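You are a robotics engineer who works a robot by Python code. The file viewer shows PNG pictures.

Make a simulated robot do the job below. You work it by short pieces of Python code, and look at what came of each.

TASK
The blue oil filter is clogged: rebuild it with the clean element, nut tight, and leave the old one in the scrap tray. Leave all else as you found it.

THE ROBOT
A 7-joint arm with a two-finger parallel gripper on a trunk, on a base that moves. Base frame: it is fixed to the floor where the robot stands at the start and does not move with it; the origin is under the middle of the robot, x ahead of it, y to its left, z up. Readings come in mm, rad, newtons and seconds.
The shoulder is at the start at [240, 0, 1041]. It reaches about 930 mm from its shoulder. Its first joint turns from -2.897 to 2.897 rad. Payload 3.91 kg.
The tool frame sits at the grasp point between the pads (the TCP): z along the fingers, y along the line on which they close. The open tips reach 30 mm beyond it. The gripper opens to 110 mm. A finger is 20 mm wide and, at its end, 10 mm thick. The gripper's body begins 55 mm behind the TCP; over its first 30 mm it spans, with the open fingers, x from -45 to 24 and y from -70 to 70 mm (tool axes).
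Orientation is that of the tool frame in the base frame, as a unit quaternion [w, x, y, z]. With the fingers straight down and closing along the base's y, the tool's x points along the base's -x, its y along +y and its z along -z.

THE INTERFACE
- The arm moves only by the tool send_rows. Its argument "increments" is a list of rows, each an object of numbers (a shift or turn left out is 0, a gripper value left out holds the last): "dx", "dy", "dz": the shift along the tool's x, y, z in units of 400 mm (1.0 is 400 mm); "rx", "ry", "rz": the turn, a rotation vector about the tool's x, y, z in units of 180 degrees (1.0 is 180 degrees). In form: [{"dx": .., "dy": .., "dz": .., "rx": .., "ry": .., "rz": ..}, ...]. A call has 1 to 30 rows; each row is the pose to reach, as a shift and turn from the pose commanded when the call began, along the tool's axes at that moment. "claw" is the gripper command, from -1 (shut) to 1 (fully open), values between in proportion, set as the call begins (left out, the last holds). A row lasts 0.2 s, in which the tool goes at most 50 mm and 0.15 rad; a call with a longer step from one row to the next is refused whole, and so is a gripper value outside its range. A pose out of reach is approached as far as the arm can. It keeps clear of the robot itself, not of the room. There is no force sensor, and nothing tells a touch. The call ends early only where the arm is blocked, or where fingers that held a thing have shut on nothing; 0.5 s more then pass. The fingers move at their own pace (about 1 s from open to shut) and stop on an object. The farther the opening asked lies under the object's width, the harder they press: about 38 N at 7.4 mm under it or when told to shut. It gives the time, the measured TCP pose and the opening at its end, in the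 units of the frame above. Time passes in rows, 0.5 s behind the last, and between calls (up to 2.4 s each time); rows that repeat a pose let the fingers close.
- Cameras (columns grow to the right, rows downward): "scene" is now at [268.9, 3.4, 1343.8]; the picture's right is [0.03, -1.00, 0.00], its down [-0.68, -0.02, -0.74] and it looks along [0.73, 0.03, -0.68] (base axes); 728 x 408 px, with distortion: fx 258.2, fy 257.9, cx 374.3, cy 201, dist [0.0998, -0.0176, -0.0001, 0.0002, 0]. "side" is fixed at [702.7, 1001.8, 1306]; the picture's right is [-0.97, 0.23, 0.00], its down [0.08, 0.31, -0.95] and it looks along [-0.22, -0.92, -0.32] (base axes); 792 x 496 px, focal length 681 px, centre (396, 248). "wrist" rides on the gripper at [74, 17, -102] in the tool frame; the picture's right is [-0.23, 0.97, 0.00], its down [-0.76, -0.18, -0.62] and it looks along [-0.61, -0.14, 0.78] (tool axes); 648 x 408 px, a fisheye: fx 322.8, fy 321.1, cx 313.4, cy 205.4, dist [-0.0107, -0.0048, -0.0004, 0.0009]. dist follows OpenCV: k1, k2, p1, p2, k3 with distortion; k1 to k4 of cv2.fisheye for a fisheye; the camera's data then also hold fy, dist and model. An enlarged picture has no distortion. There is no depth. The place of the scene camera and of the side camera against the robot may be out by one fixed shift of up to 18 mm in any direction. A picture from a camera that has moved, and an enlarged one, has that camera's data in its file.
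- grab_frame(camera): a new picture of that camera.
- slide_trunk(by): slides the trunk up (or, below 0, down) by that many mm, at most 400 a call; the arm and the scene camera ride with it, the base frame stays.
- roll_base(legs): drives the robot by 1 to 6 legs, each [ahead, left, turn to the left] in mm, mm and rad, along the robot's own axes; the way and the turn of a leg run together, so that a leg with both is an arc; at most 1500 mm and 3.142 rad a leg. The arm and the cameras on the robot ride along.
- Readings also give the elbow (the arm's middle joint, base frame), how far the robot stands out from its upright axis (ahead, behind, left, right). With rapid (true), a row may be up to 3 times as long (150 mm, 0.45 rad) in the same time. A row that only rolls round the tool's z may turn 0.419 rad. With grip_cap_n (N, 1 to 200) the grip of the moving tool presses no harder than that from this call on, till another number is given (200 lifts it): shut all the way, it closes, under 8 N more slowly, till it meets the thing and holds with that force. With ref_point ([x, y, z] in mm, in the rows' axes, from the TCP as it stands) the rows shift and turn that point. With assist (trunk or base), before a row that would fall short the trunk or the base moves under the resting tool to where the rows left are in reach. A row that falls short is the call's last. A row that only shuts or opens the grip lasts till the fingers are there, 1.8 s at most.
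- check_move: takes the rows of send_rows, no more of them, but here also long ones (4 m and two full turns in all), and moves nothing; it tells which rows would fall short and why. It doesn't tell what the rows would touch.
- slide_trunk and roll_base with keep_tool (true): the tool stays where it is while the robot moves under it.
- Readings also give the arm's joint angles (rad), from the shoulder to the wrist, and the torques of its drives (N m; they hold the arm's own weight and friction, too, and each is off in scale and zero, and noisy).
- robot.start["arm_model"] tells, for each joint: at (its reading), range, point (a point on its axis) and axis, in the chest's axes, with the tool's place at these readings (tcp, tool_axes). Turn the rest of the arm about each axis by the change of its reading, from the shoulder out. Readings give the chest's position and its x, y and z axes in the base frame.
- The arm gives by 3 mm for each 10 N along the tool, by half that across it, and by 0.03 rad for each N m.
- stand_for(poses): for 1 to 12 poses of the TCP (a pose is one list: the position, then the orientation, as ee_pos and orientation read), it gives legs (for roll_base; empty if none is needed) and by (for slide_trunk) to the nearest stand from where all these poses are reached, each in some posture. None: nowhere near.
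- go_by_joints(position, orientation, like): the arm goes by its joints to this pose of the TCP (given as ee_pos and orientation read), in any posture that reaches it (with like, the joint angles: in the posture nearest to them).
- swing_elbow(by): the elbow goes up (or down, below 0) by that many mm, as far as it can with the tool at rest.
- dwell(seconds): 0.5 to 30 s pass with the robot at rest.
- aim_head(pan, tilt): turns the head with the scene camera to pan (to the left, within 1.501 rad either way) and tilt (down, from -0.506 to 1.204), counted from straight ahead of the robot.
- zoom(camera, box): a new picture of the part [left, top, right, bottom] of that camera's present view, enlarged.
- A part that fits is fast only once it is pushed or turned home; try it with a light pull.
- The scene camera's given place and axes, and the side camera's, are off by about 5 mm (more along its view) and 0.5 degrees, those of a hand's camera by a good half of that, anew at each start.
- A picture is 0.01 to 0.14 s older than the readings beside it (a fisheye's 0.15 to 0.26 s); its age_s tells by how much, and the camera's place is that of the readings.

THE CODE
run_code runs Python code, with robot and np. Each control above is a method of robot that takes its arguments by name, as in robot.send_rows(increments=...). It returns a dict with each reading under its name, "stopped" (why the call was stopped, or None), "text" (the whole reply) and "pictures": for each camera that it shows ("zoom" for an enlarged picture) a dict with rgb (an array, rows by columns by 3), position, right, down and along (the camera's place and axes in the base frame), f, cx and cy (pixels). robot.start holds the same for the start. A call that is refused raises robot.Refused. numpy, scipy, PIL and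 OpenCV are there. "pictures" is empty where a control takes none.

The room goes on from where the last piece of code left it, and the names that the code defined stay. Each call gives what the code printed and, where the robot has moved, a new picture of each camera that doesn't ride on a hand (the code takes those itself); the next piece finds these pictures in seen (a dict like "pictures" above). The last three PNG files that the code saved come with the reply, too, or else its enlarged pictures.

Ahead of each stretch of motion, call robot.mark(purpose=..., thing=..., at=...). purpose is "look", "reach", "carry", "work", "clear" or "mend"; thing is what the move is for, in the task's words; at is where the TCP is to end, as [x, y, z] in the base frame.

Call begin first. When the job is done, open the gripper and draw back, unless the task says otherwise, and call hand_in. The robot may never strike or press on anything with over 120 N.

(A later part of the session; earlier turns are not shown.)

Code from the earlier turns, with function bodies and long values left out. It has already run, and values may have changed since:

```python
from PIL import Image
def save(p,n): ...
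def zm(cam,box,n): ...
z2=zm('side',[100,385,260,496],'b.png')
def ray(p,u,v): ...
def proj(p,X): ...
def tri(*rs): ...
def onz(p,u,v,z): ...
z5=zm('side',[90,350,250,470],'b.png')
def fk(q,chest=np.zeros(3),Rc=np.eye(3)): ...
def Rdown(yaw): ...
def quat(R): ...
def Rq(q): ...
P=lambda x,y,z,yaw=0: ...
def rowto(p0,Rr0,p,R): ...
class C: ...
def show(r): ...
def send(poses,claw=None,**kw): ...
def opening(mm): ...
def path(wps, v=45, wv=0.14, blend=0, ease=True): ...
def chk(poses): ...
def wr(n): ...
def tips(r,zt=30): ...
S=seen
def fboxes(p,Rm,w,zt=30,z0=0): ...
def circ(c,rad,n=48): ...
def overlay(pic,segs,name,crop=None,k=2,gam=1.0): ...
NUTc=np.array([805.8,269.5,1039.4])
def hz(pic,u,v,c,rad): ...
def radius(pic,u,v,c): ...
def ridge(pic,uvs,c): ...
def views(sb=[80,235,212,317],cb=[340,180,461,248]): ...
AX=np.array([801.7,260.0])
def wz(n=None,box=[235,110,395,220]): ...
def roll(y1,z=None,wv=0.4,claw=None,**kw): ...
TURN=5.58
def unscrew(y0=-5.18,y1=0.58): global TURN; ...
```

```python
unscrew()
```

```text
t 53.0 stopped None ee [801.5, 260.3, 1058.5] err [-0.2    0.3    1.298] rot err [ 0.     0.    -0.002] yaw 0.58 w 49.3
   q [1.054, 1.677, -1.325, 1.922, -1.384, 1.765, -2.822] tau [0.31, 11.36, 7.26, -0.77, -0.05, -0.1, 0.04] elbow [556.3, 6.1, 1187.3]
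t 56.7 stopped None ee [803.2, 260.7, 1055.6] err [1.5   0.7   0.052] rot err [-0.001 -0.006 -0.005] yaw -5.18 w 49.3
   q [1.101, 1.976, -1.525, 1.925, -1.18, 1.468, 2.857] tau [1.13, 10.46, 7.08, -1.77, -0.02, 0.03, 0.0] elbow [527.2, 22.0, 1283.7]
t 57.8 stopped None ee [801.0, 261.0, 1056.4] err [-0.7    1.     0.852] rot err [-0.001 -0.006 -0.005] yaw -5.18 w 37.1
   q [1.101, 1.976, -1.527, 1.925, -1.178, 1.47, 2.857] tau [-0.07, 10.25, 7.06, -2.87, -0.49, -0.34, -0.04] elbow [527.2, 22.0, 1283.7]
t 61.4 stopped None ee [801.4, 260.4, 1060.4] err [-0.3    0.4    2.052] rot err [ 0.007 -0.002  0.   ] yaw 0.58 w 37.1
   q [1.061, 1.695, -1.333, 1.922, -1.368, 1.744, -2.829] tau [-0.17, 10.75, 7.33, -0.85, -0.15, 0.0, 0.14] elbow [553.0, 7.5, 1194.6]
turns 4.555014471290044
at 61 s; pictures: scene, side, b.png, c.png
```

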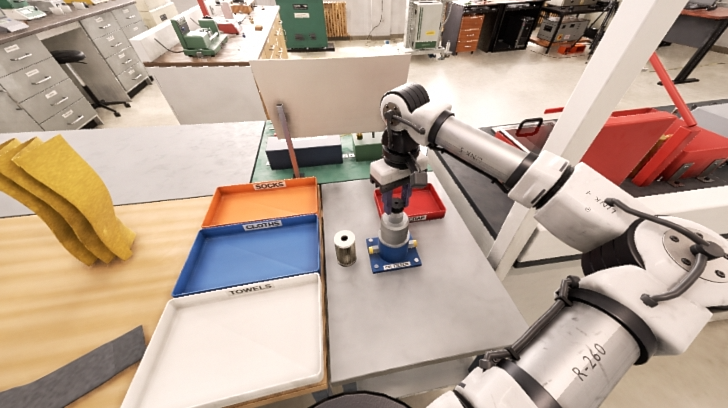

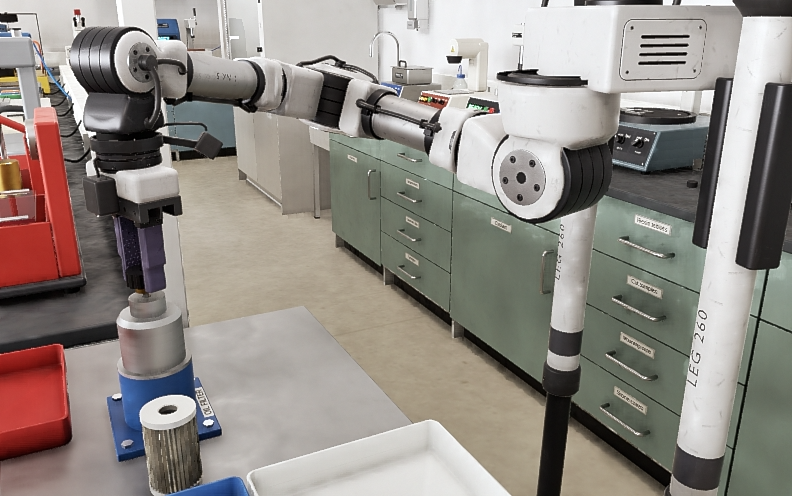

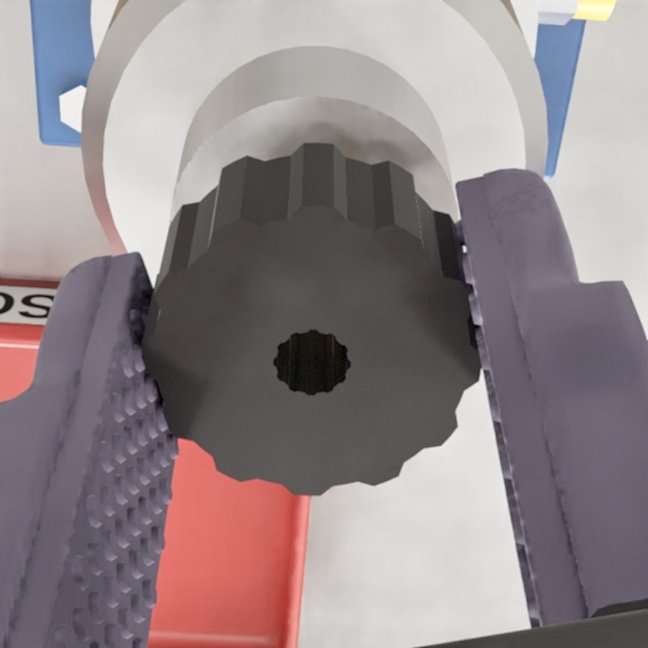

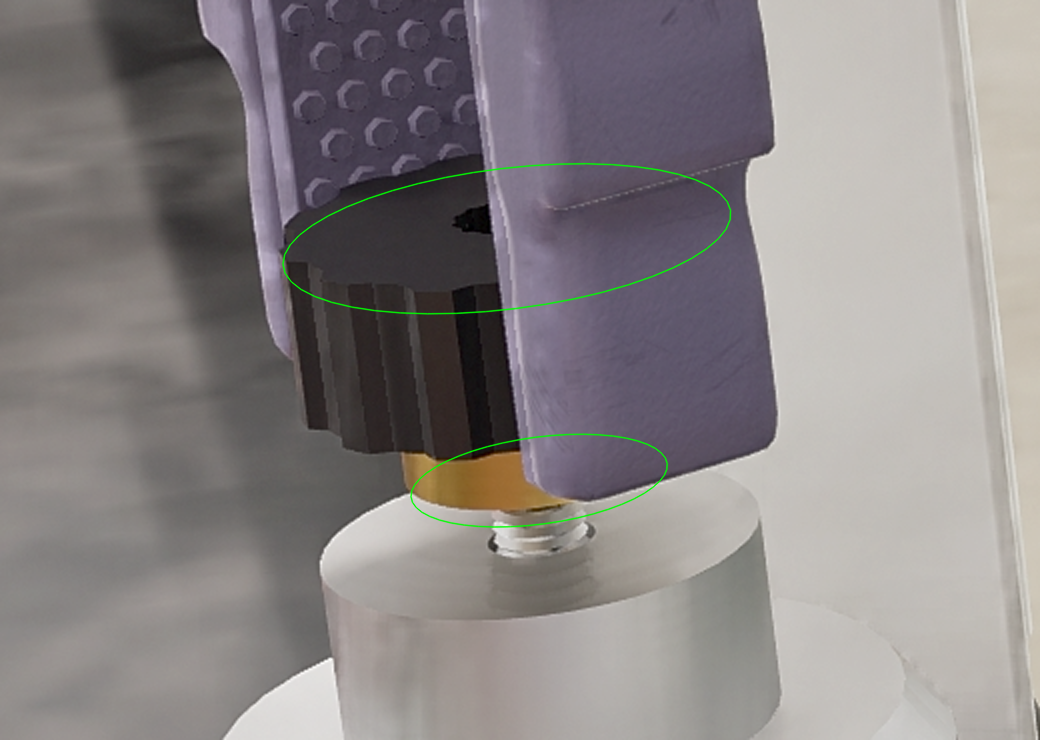

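```python
for top,bot in [((608,324),(609,351)),((180,435),(186,461))]:
    T=onz(z5,*top,868.5);o,d=ray(z5,*bot);t=(T[:2]-o[:2])@d[:2]/(d[:2]@d[:2]);print('table z',(o+t*d)[2])
NP=np.array([660,265.]);NY=-0.6
robot.mark(purpose='carry',thing='nut of the blue oil filter: to the table',at=[*NP,893])
ps=[([*AX,1063],0.58)]
sv=(C.p.copy(),C.yaw);C.p=np.array([*AX,1063.])
ps+=path([([*AX,1085],0.5),([*(NP+[15,0]),1075],-0.05),([*NP,960],-0.5),([*NP,901],NY)],blend=[12,60,30],v=42)
C.p,C.yaw=sv
print(len(ps),chk(ps))
r=send(ps)
print(proj(S['side'],[[664,274,870]]),proj(S['scene'],[[664,274,870]]))
def look(c,ws=132,wc=121):
    us=proj(S['side'],[c])[0];uc=proj(S['scene'],[c])[0]
    def bx(u,w,W,H):
        h=w*H/W;l=min(max(u[0]-w/2,0),W-w);t=min(max(u[1]-h/2,0),H-h);return [int(l),int(t),int(l+w),int(t+h)]
    return views(bx(us,ws,792,496),bx(uc,wc,728,408))
OC=np.array([4.2,9.4,1.0])
zs,zc=look([664,274,875])
sg=circ([*(NP+OC[:2]),901-35.2],11)+circ([*(NP+OC[:2]),858],11)
overlay(zs,sg,'a.png',None,1);overlay(zc,sg,'b.png',None,1)
```

```text
table z 860.0549634526914
table z 860.5333825190403
12 every row is in reach
t 64.3 stopped None ee [657.8, 266.4, 902.1] err [-2.2  1.4  1.1] rot err [ 0.003 -0.003  0.001] yaw -0.6 w 37.1
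   q [1.321, 1.641, -1.71, 2.442, -1.632, 1.424, -1.422] tau [-0.38, 8.89, 6.25, 0.68, 0.03, 0.04, 0.09] elbow [471.2, -37.6, 1163.1]
[[285.368 398.79 ]] [[391.969 301.015]]
at 64 s; pictures: scene, side, a.png, b.png
```

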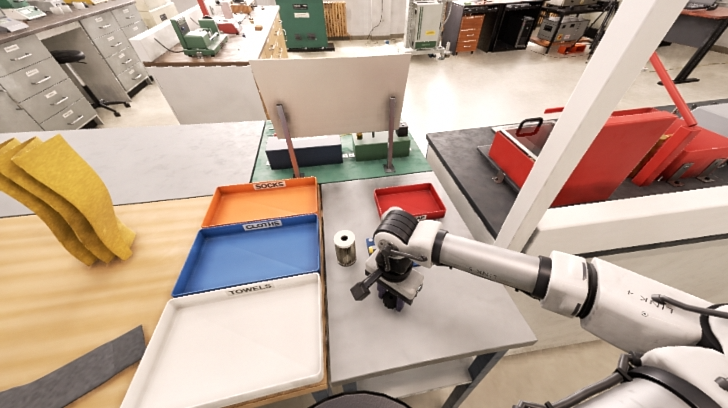

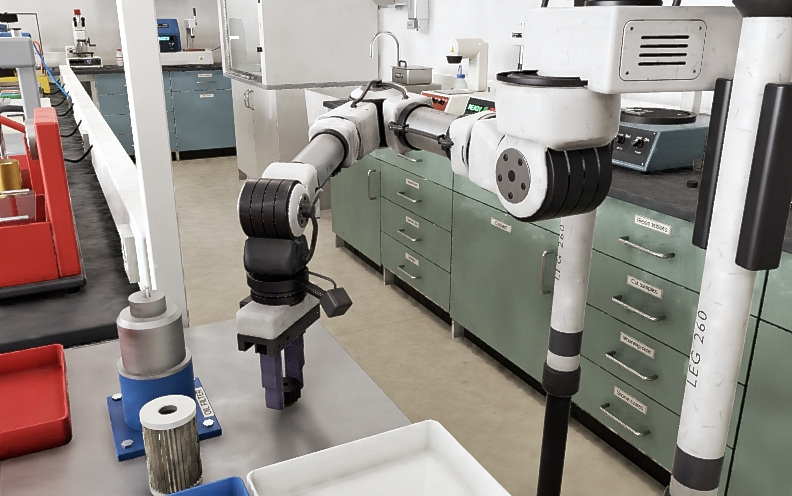

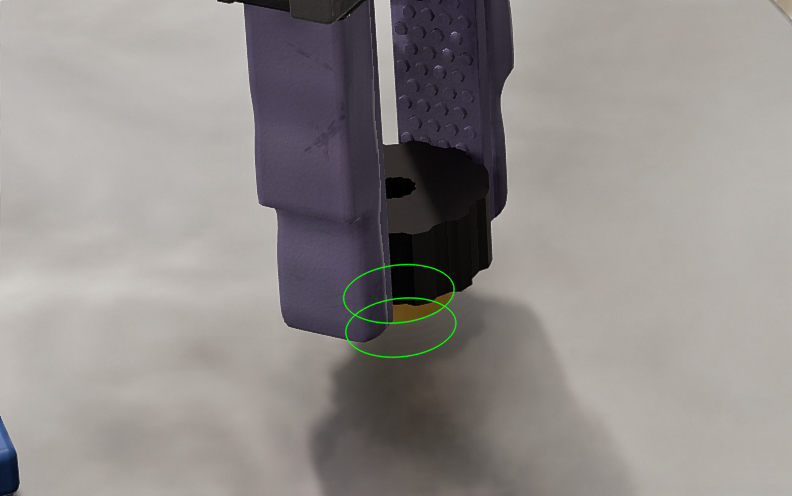

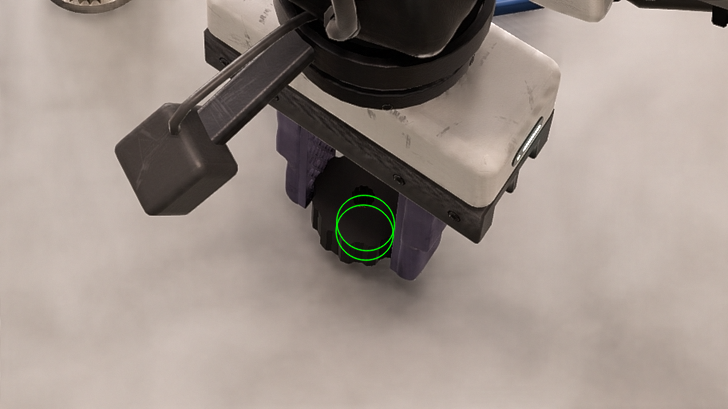

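```python
r=send([([*NP,897],NY),([*NP,893.8],NY)])
zs,zc=look([664,274,875])
sg=circ([*(NP+OC[:2]),C.p[2]-35.2],11)
overlay(zs,sg,'a.png',[250,120,550,400],3)
zt,zu=look([805.8,269.5,1005])
overlay(zt,circ([805.8,269.5,1015.8],19),'b.png',None,1);overlay(zu,circ([805.8,269.5,1015.8],19),'c.png',None,1)
```

```text
t 64.9 stopped None ee [659.1, 266.3, 896.5] err [-0.9  1.3  2.7] rot err [ 0.001 -0.003  0.003] yaw -0.6 w 37.1
   q [1.316, 1.635, -1.73, 2.436, -1.649, 1.417, -1.422] tau [0.12, 8.7, 4.96, 0.46, 0.05, -0.15, 0.09] elbow [471.9, -37.9, 1158.1]
at 65 s; pictures: scene, side, a.png, b.png, c.png
```

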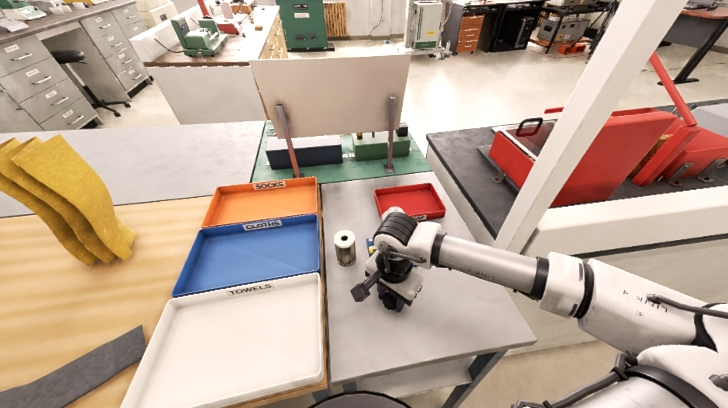

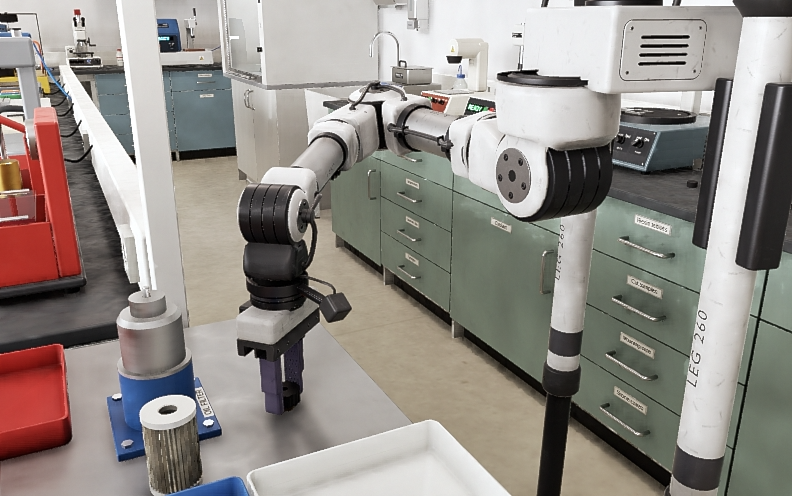

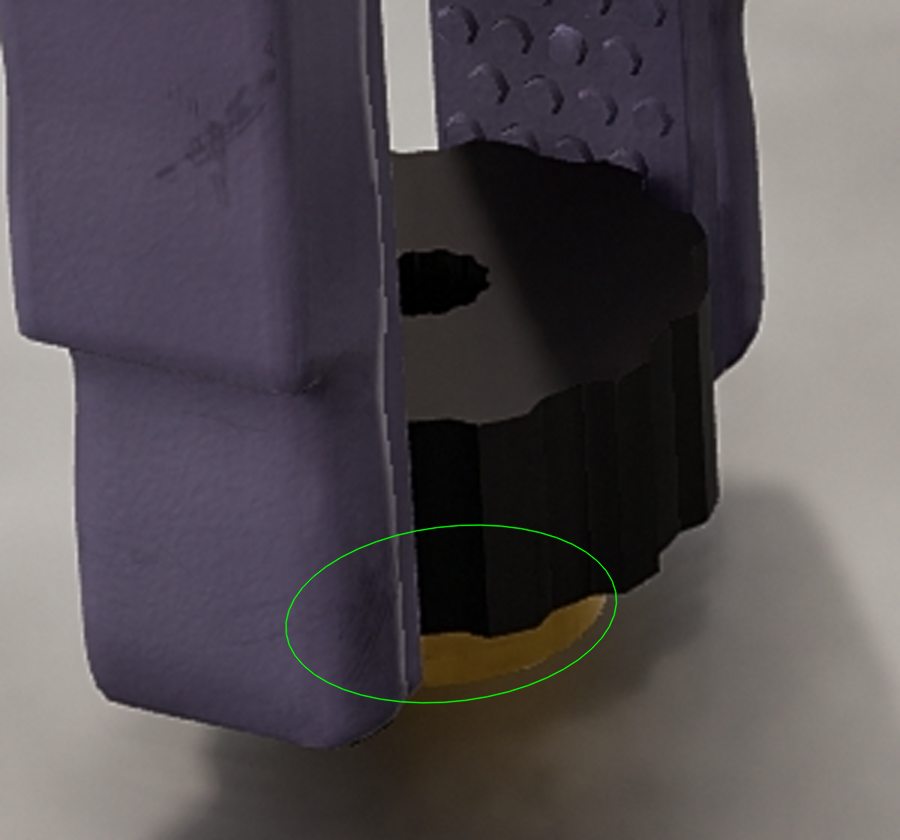

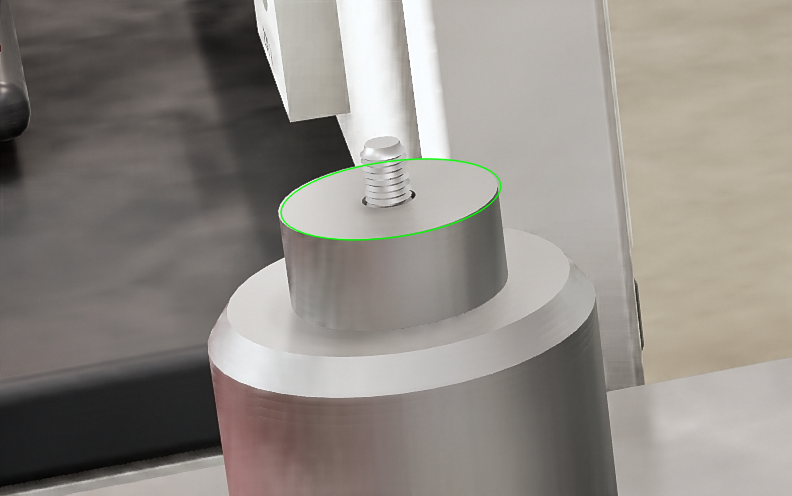

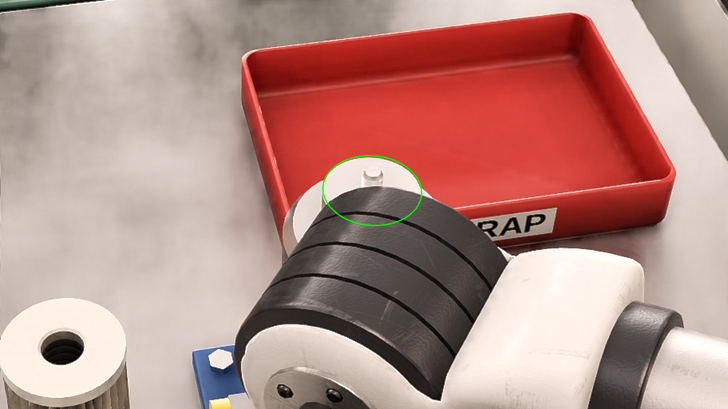

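```python
robot.mark(purpose='clear',thing='nut of the blue oil filter',at=[*NP,893.8])
send([(C.p,C.yaw)],claw=opening(56))
GY=-1.34
robot.mark(purpose='reach',thing='cover of the blue oil filter',at=[*AX,1030])
r=send(path([([*NP,950],NY),([*(NP+[40,0]),1080],-1.0),([*AX,1080],GY),([*AX,1030],GY)],blend=[25,50,22],v=42))
zs,zc=look([805.8,269.5,1005])
sg=fboxes(C.p+OC,Rdown(C.yaw),57)+circ([805.8,269.5,1015.8],19)
overlay(zs,sg,'a.png',None,1);overlay(zc,sg,'b.png',None,1);wz('c.png')
```

```text
t 65.6 stopped None ee [659.7, 266.1, 894.5] err [-0.3  1.1  0.7] rot err [ 0.001 -0.003  0.003] yaw -0.6 w 56.0
   q [1.316, 1.634, -1.735, 2.436, -1.655, 1.415, -1.421] tau [0.66, 8.07, 6.08, 0.43, -0.04, -0.09, 0.0] elbow [474.1, -38.5, 1158.5]
t 67.8 stopped None ee [800.9, 262.2, 1031.1] err [-0.8  2.2  1.1] rot err [ 0.002 -0.004 -0.003] yaw -1.34 w 56.0
   q [1.091, 1.855, -1.511, 1.946, -1.286, 1.515, -0.942] tau [0.66, 10.38, 7.44, -1.07, -0.09, -0.11, 0.0] elbow [537.5, 9.9, 1242.2]
at 68 s; pictures: scene, side, a.png, b.png, c.png
```

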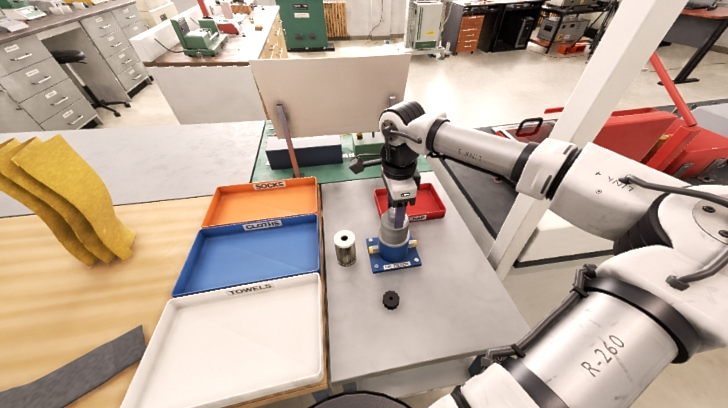

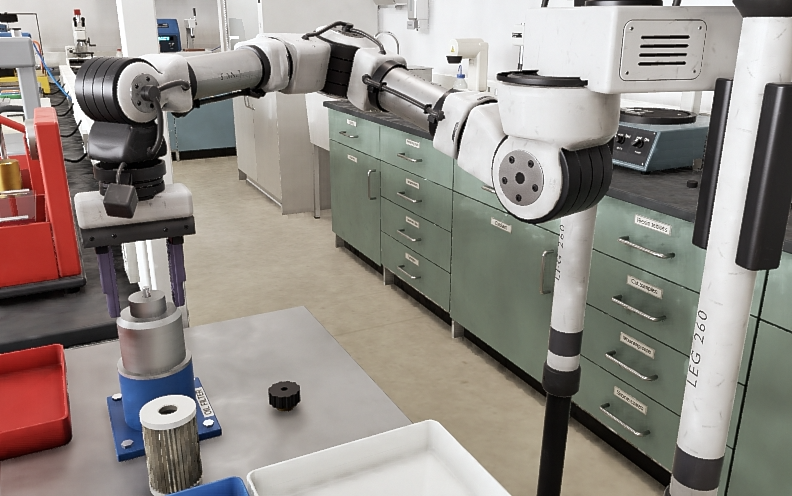

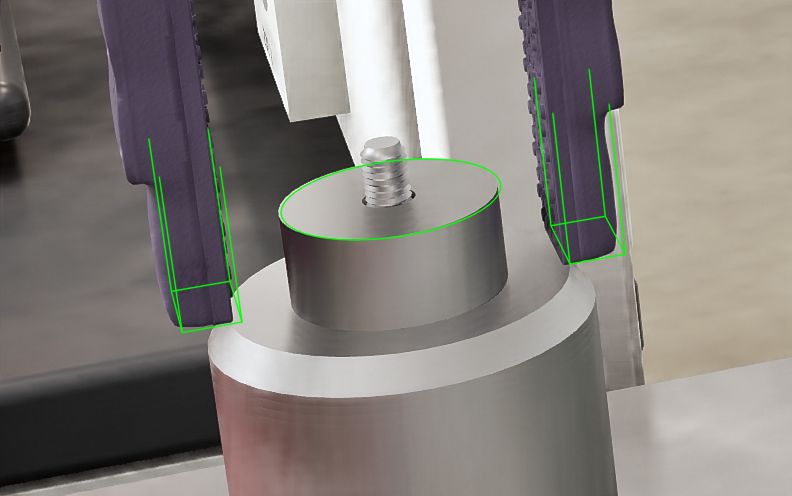

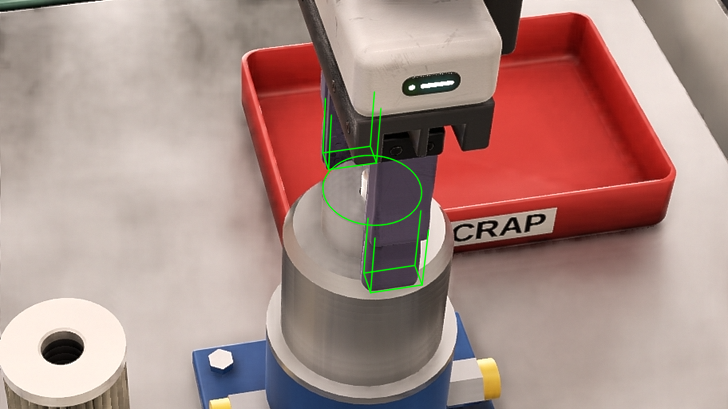

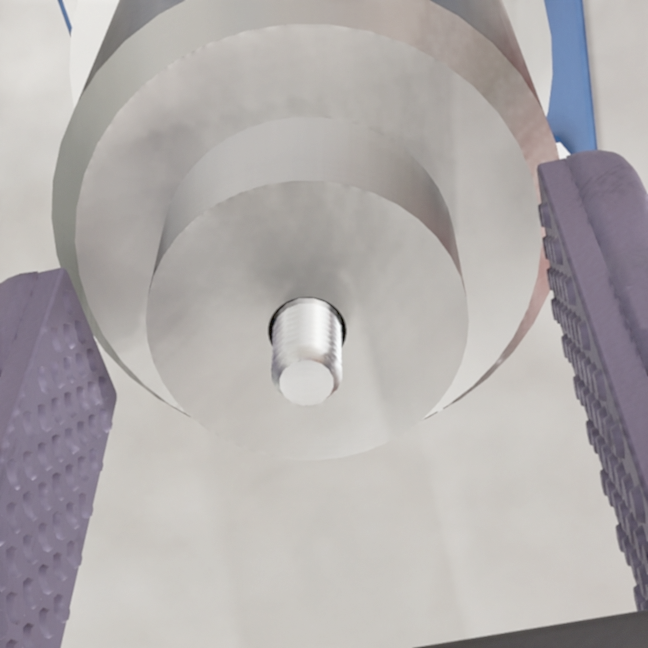

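```python
CX=AX+[-0.7,-0.5]
r=send([([*CX,1030],GY)],claw=-1)
wcov=wz('c.png');zs_cov,zc_cov=look([805.8,269.5,1005])
robot.mark(purpose='carry',thing='cover of the blue oil filter: to the table',at=[700,135,955])
r=send([([*CX,1034],GY),([*CX,1044],GY),([*CX,1060],GY),([*CX,1082],GY),([*CX,1106],GY),([*CX,1128],GY),([*CX,1142],GY)])
zs,zc=look([805.8,269.5,1010],300,200)
save(zs,'a.png');save(zc,'b.png');wz('c.png')
```

```text
t 68.8 stopped None ee [800.7, 260.2, 1030.5] err [-0.3  0.7  0.5] rot err [ 0.002 -0.007 -0.001] yaw -1.34 w 37.4
   q [1.098, 1.855, -1.51, 1.951, -1.286, 1.515, -0.942] tau [0.15, 10.73, 7.24, -1.81, -0.07, -0.1, 0.05] elbow [536.1, 12.2, 1243.5]
t 70.7 stopped None ee [801.5, 260.7, 1142.6] err [0.5 1.2 0.6] rot err [ 0.002 -0.007 -0.001] yaw -1.34 w 37.4
   q [1.096, 1.979, -1.328, 1.822, -1.115, 1.679, -0.997] tau [-0.2, 11.09, 7.88, -2.42, 0.01, -0.04, 0.08] elbow [529.4, 24.5, 1288.5]
at 71 s; pictures: scene, side, a.png, b.png, c.png
```

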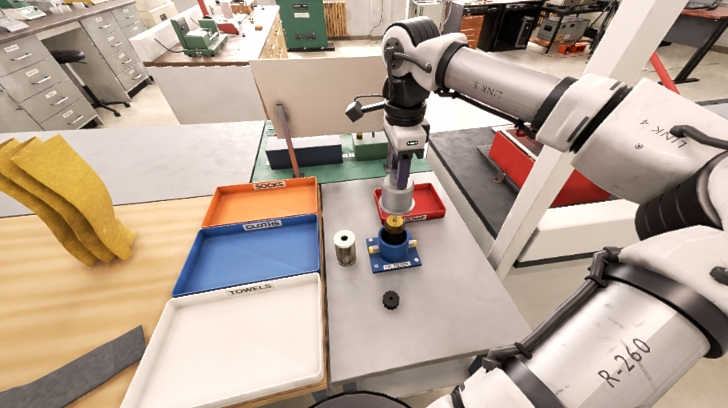

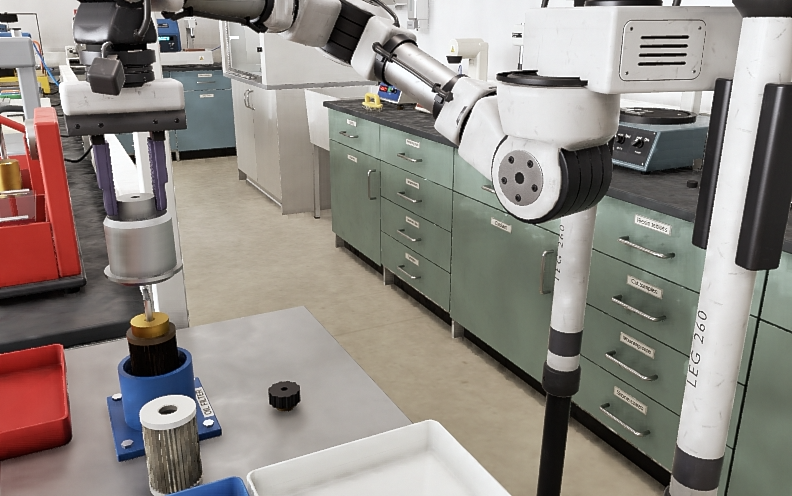

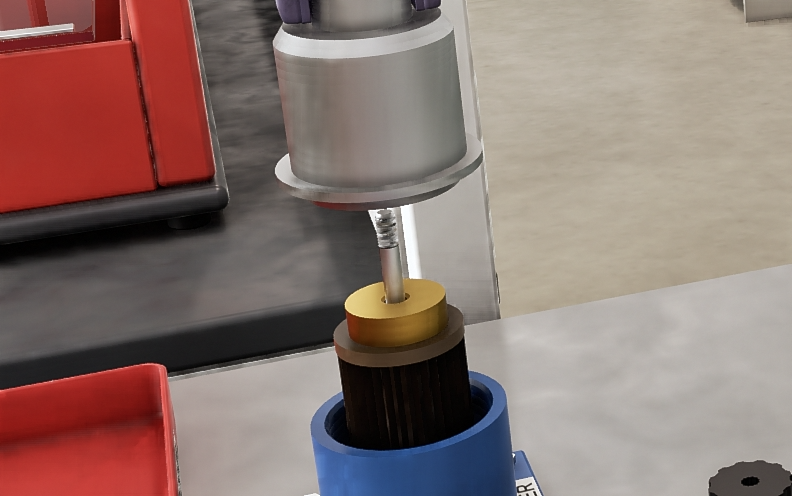

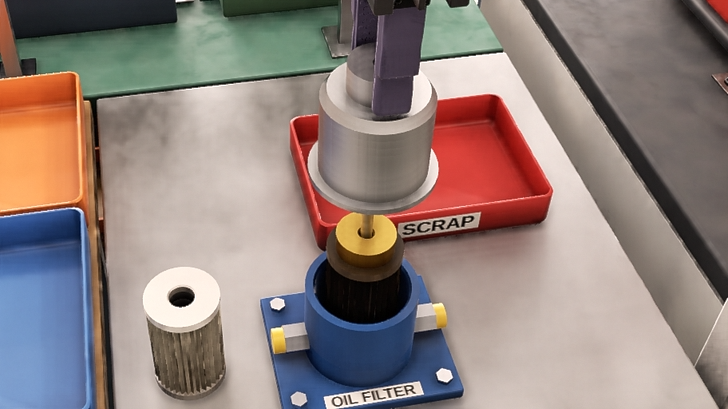

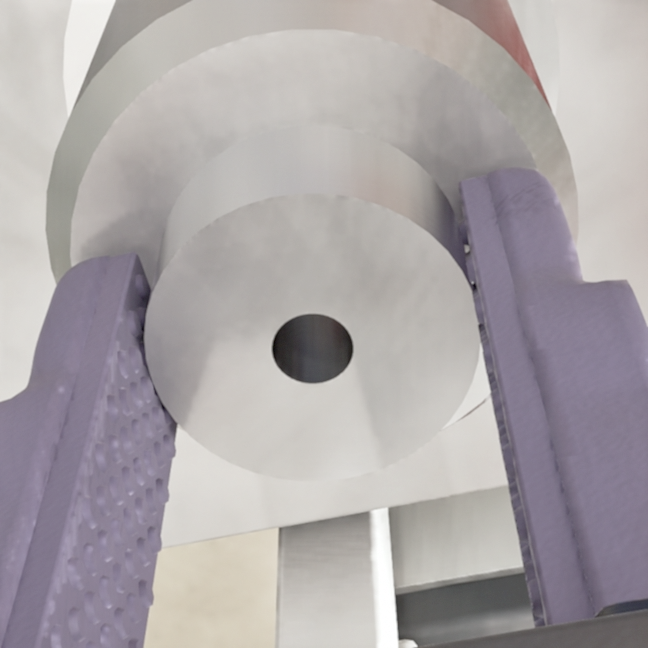

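```python
zA,zB=look([805.8,269.5,975],150,121)
zC,_=look([805.8,269.5,1045],132,121)
for p,n in[(zA,'a.png'),(zB,'b.png'),(zC,'c.png')]: Image.fromarray((255*(p['rgb']/255.)**0.7).astype(np.uint8)).save(n)
```

```text
at 71 s; pictures: a.png, b.png, c.png
```

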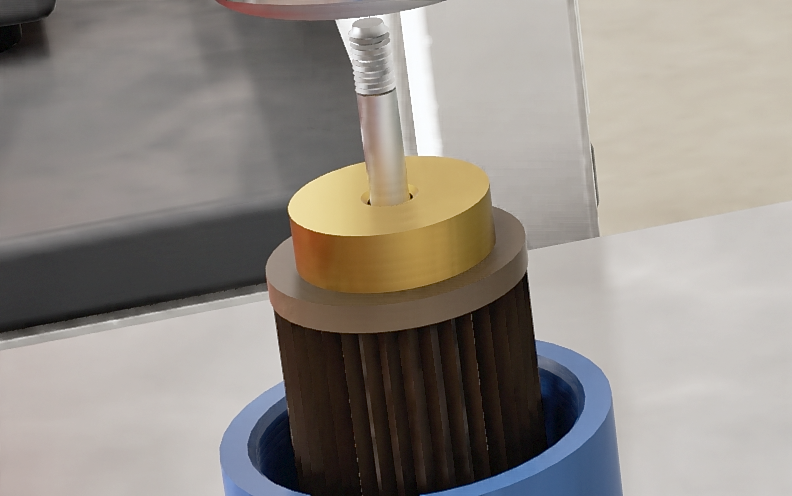

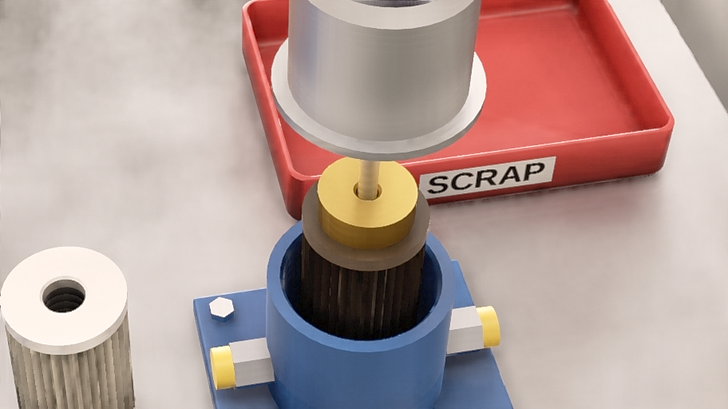

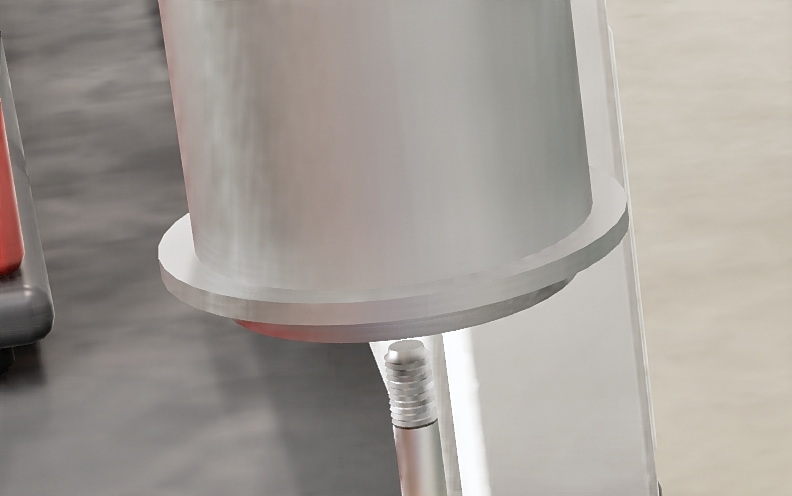

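```python
def meas(pic,n,l,rr,fr,c=NUTc):
    a,b=radius(pic,*l,c),radius(pic,*rr,c);rad=abs(a-b)/2
    print(n,'offc %.2f rad %.2f'%((a+b)/2,rad),[round(float(hz(pic,*f,c,rad)),1) for f in fr])
meas(zA,'spacer',(288,210),(490,183),[(392,234),(397,291)])
meas(zA,'elem cap',(266,270),(526,240),[(398,305),(401,331)])
meas(zA,'rod',(360,120),(399,115),[(376,95)])
meas(zC,'flange',(158,250),(626,195),[(395,300),(397,323)])
print('lip',[hz(zC,400,341,NUTc,rr) for rr in (31,32,33,34)],'stud top',hz(zC,406,345,NUTc,0.01),hz(zA,368,22,NUTc,0.01))
meas(zA,'bore',(247,448),(584,400),[])
print(tri(ray(zA,389,195),ray(zB,367.5,190)))
EL=tri(ray(z5,387,246),ray(zB,64,295));print(EL)
meas(z2,'new',(215,135),(468,95),[(345,175),(348,199),(385,470)],EL[0])
print([onz(zu,*uv,860+30) for uv in [(243,50),(582,13),(675,178)]],onz(zB,287,185,890))
print([onz(zu,*uv,860) for uv in [(662,222)]],onz(zB,292,220,860))
```

```text
spacer offc -0.32 rad 20.00 [987.9, 975.0]
elem cap offc -0.28 rad 25.82 [974.6, 968.7]
rod offc -0.38 rad 3.83 [1012.2]
flange offc 0.75 rad 39.73 [1050.3, 1046.1]
lip [np.float64(1039.48011558764), np.float64(1039.8565440422328), np.float64(1040.2329556725838), np.float64(1040.6093519651536)] stud top 1026.905612543253 1026.9555673708708
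bore offc -0.48 rad 34.13 []
(array([805.767, 269.538, 987.385]), [0.7321236212351625, 0.7321236212353681])
(array([782.528, 391.944, 944.493]), [0.5339349453831548, 0.5339349453830574])
new offc -0.19 rad 26.08 [944.7, 938.8, 870.4]
[array([1037.399,  327.42 ,  890.   ]), array([1076.64 ,  137.064,  890.   ]), array([945.027, 106.741, 890.   ])] [897.849 301.469 890.   ]
[array([943.112, 108.146, 860.   ])] [902.106 298.471 860.   ]
at 71 s; pictures: none, as the robot has not moved
```

```python
CP=np.array([685,92.])
robot.mark(purpose='carry',thing='cover of the blue oil filter: to the table',at=[*CP,960.5])
ps=path([([*(CP+[10,14]),1146],GY),([*CP,1020],GY),([*CP,972],GY)],blend=[75,20],v=40)+[(np.array([*CP,964.5]),GY),(np.array([*CP,960.5]),GY)]
print(len(ps),chk(ps))
r=send(ps)
zs,zc=look([*(CP+OC[:2]),900],160)
sg=circ([*(CP+OC[:2]),860],33)+circ([*(CP+OC[:2]),870],40)
overlay(zs,sg,'a.png',None,1);wz('c.png')
```

```text
12 every row is in reach
t 73.2 stopped None ee [683.9, 94.1, 963.4] err [-1.1  2.1  2.9] rot err [ 0.004 -0.001 -0.005] yaw -1.34 w 37.4
   q [1.649, 1.646, -1.532, 2.183, -1.487, 1.557, -1.265] tau [0.37, 8.8, 5.63, -0.19, -0.33, -0.34, 0.01] elbow [355.3, -59.4, 1167.5]
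at 73 s; pictures: scene, side, a.png, c.png
```

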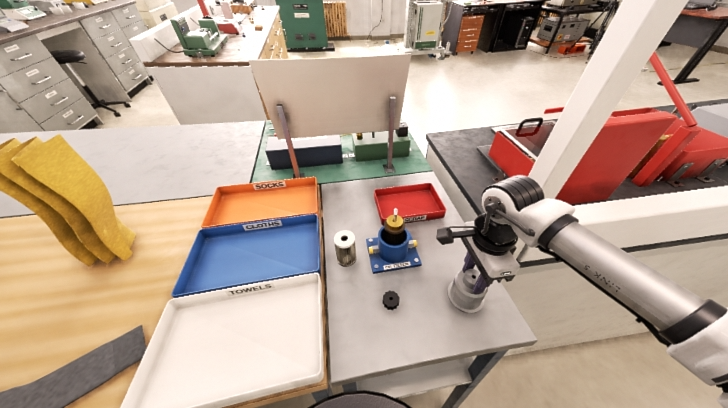

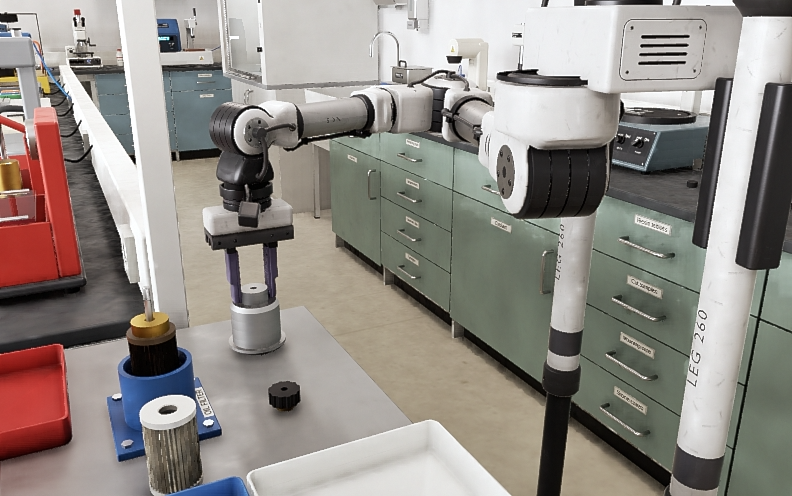

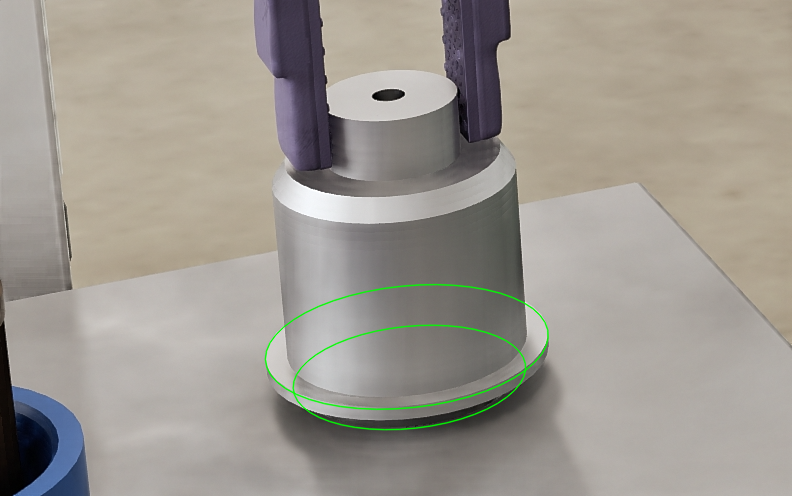

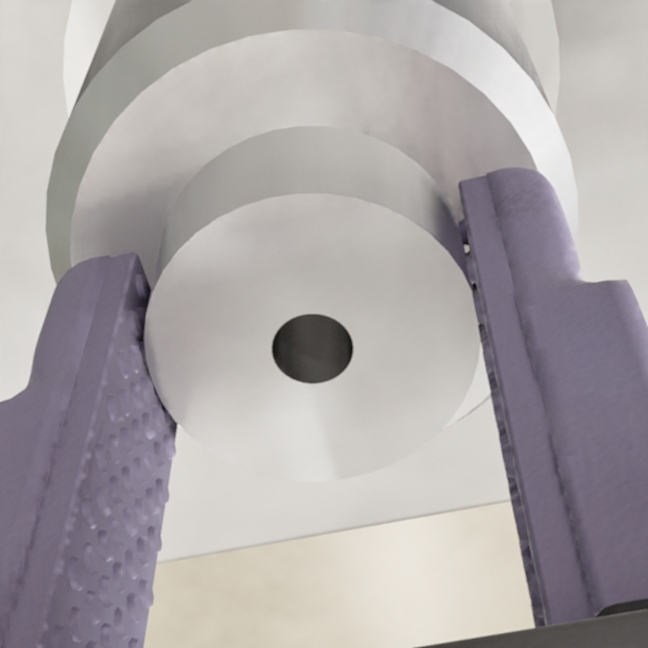

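```python
robot.mark(purpose='clear',thing='cover of the blue oil filter',at=[*CP,961])
send([(C.p,C.yaw)],claw=opening(58))
robot.mark(purpose='reach',thing='brass spacer on the old element',at=[*CX,1006])
r=send(path([([*CP,1010],GY),([*(CP+[35,50]),1075],GY),([*CX,1078],GY),([*CX,1006],GY)],blend=[20,40,28],v=42))
zs,zc=look([805.8,269.5,990])
sg=fboxes(np.r_[AX,C.p[2]]+OC,Rdown(C.yaw),59)+circ([805.8,269.5,987.7],20)
overlay(zs,sg,'a.png',None,1);overlay(zc,sg,'b.png',None,1);wz('c.png')
```

```text
t 74.0 stopped None ee [684.9, 94.6, 960.5] err [-0.1  2.6  0. ] rot err [ 0.003 -0.005  0.   ] yaw -1.34 w 57.6
   q [1.649, 1.642, -1.538, 2.183, -1.492, 1.552, -1.264] tau [0.31, 9.98, 7.13, -0.49, 0.09, -0.03, 0.08] elbow [355.5, -60.7, 1169.3]
t 76.4 stopped None ee [800.5, 261.3, 1007.6] err [-0.5  1.8  1.6] rot err [ 0.002 -0.004  0.   ] yaw -1.34 w 57.6
   q [1.091, 1.78, -1.52, 1.967, -1.358, 1.532, -0.922] tau [0.55, 10.57, 7.13, -0.54, -0.11, -0.13, 0.14] elbow [542.4, 7.1, 1216.5]
at 76 s; pictures: scene, side, a.png, b.png, c.png
```

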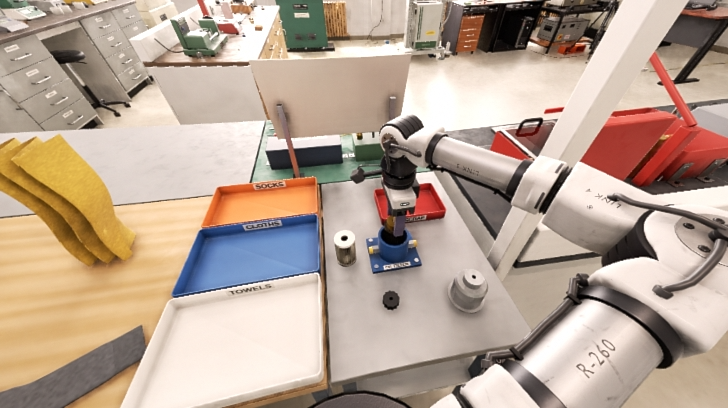

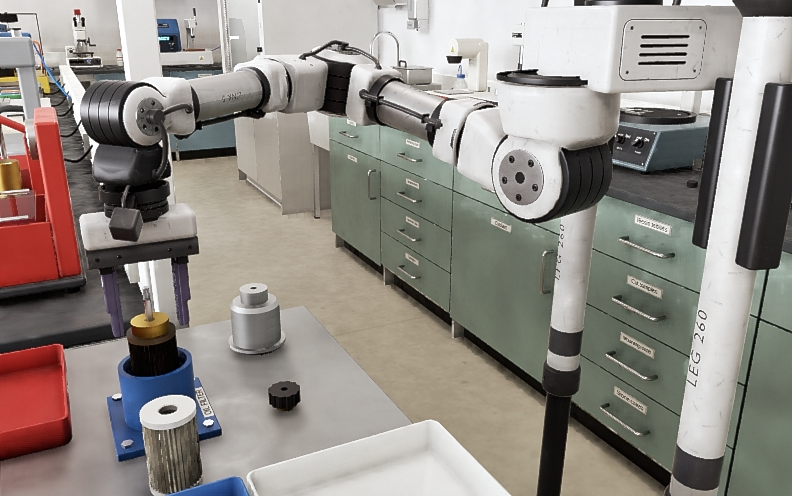

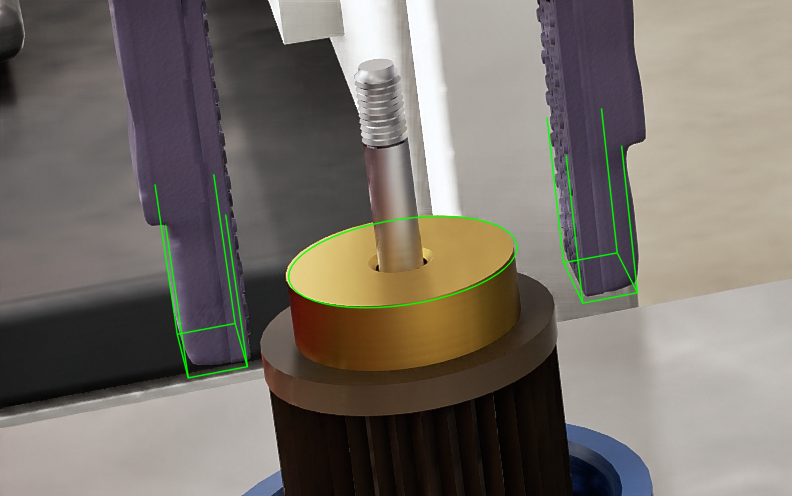

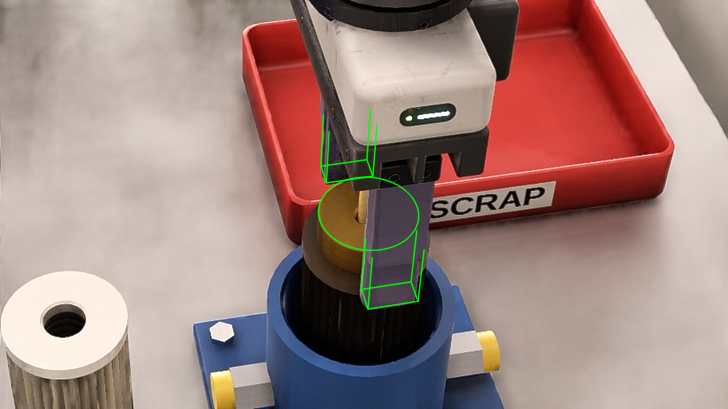

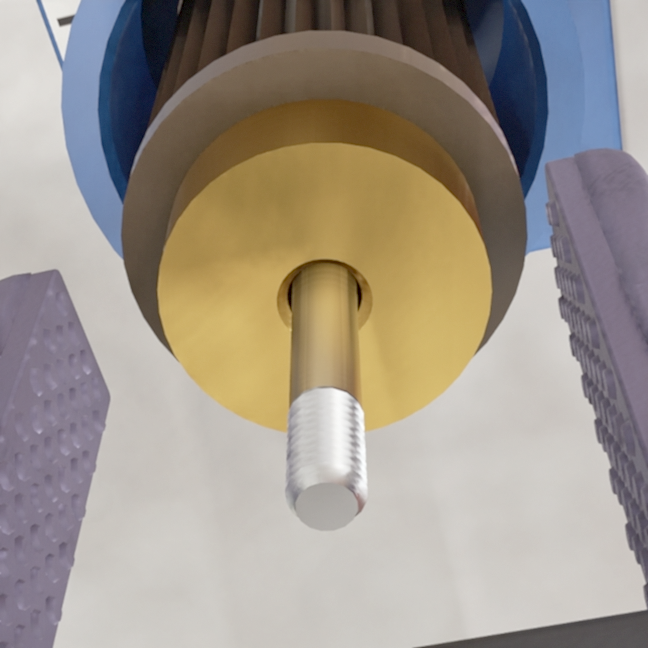

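```python
SX=CX+[0.4,0.1]
r=send([([*SX,1005],GY)],claw=-1)
wsp=wz();zs_sp,zc_sp=look([805.8,269.5,990])
SP=np.array([685,195.])
robot.mark(purpose='carry',thing='brass spacer: to the table',at=[*SP,890])
r=send([([*SX,z],GY) for z in (1010,1024,1044,1062,1072)])
zs,zc=look([805.8,269.5,1030])
sg=circ([805.8,269.5,987.7+67],20)+circ([805.8,269.5,975+67],20)
overlay(zs,sg,'a.png',None,1);overlay(zc,sg,'b.png',None,1);wsp2=wz('c.png')
```

```text
t 77.3 stopped None ee [801.0, 261.4, 1005.5] err [-0.4  1.8  0.5] rot err [ 0.006 -0.005 -0.001] yaw -1.34 w 39.6
   q [1.091, 1.778, -1.522, 1.967, -1.36, 1.529, -0.922] tau [0.24, 10.48, 7.45, -1.13, 0.14, -0.08, 0.02] elbow [539.3, 5.4, 1217.0]
t 78.7 stopped None ee [799.9, 260.6, 1072.8] err [-1.5  1.   0.8] rot err [ 0.006 -0.005  0.   ] yaw -1.34 w 39.6
   q [1.091, 1.857, -1.408, 1.909, -1.248, 1.618, -0.949] tau [-0.71, 10.75, 7.62, -1.66, -0.04, -0.05, -0.01] elbow [536.7, 11.4, 1250.7]
at 79 s; pictures: scene, side, a.png, b.png, c.png
```

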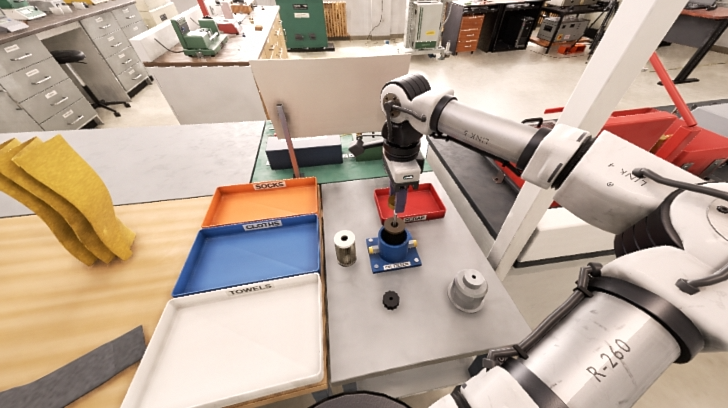

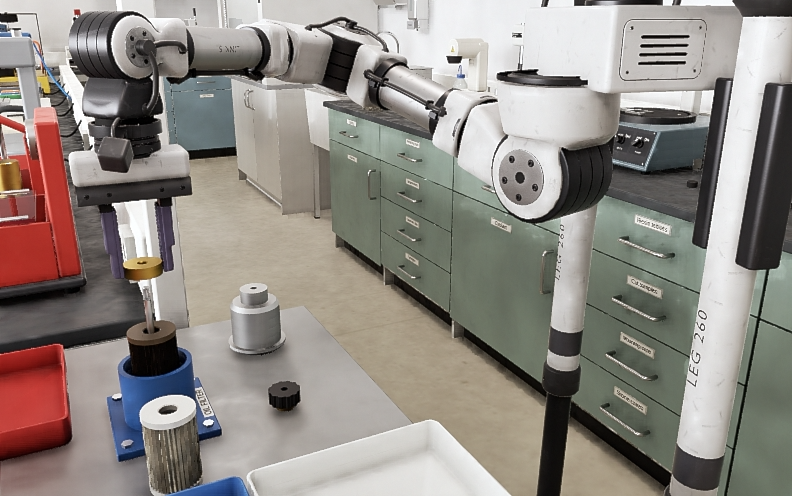

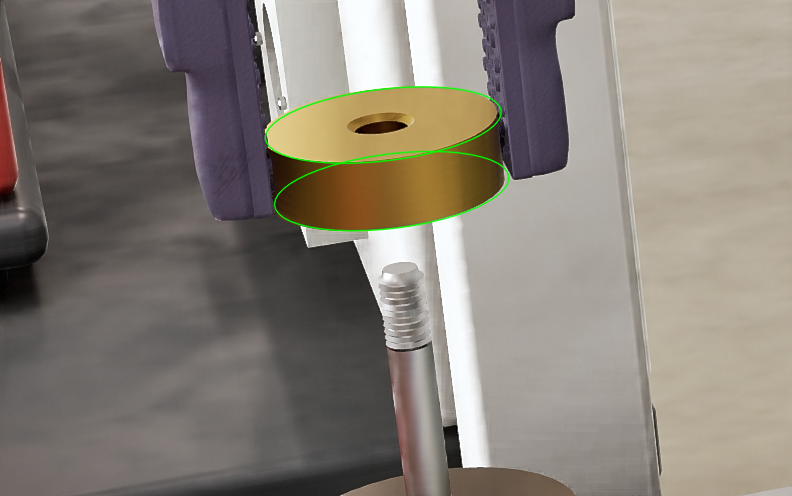

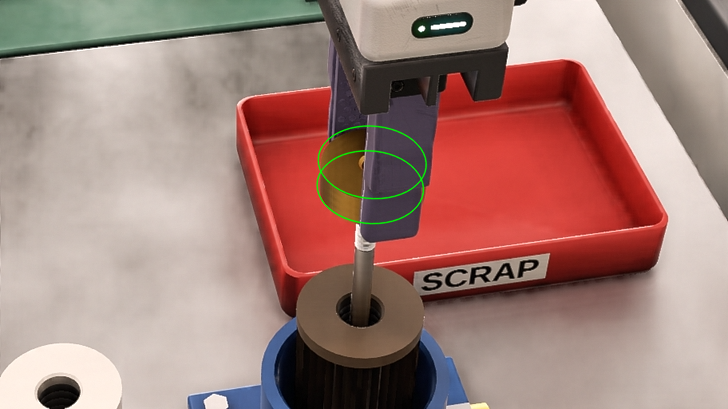

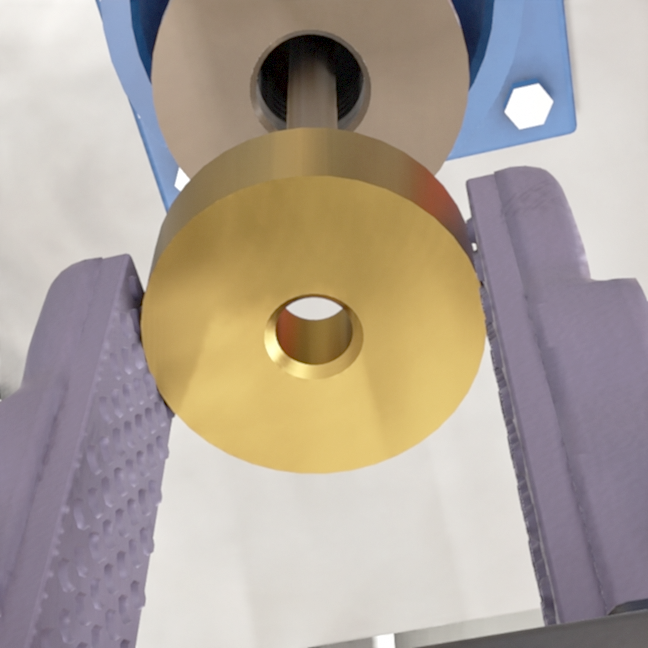

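```python
ps=path([([*(SP+[6,4]),1076],GY),([*SP,960],GY),([*SP,900],GY)],blend=[60,20],v=40)+[(np.array([*SP,893]),GY),(np.array([*SP,889.3]),GY)]
print(len(ps),chk(ps))
r=send(ps)
zs,zc=look([*(SP+OC[:2]),875])
sg=circ([*(SP+OC[:2]),860],20)+circ([*(SP+OC[:2]),872.7],20)
overlay(zs,sg,'a.png',None,1);wz('c.png')
```

```text
11 every row is in reach
t 81.1 stopped None ee [684.6, 197.2, 892.2] err [-0.4  2.2  2.9] rot err [ 0.003 -0.002  0.   ] yaw -1.34 w 39.6
   q [1.449, 1.621, -1.731, 2.316, -1.642, 1.412, -0.93] tau [-0.51, 8.5, 5.47, -0.47, -0.11, -0.13, -0.03] elbow [427.0, -54.1, 1153.3]
at 81 s; pictures: scene, side, a.png, c.png
```

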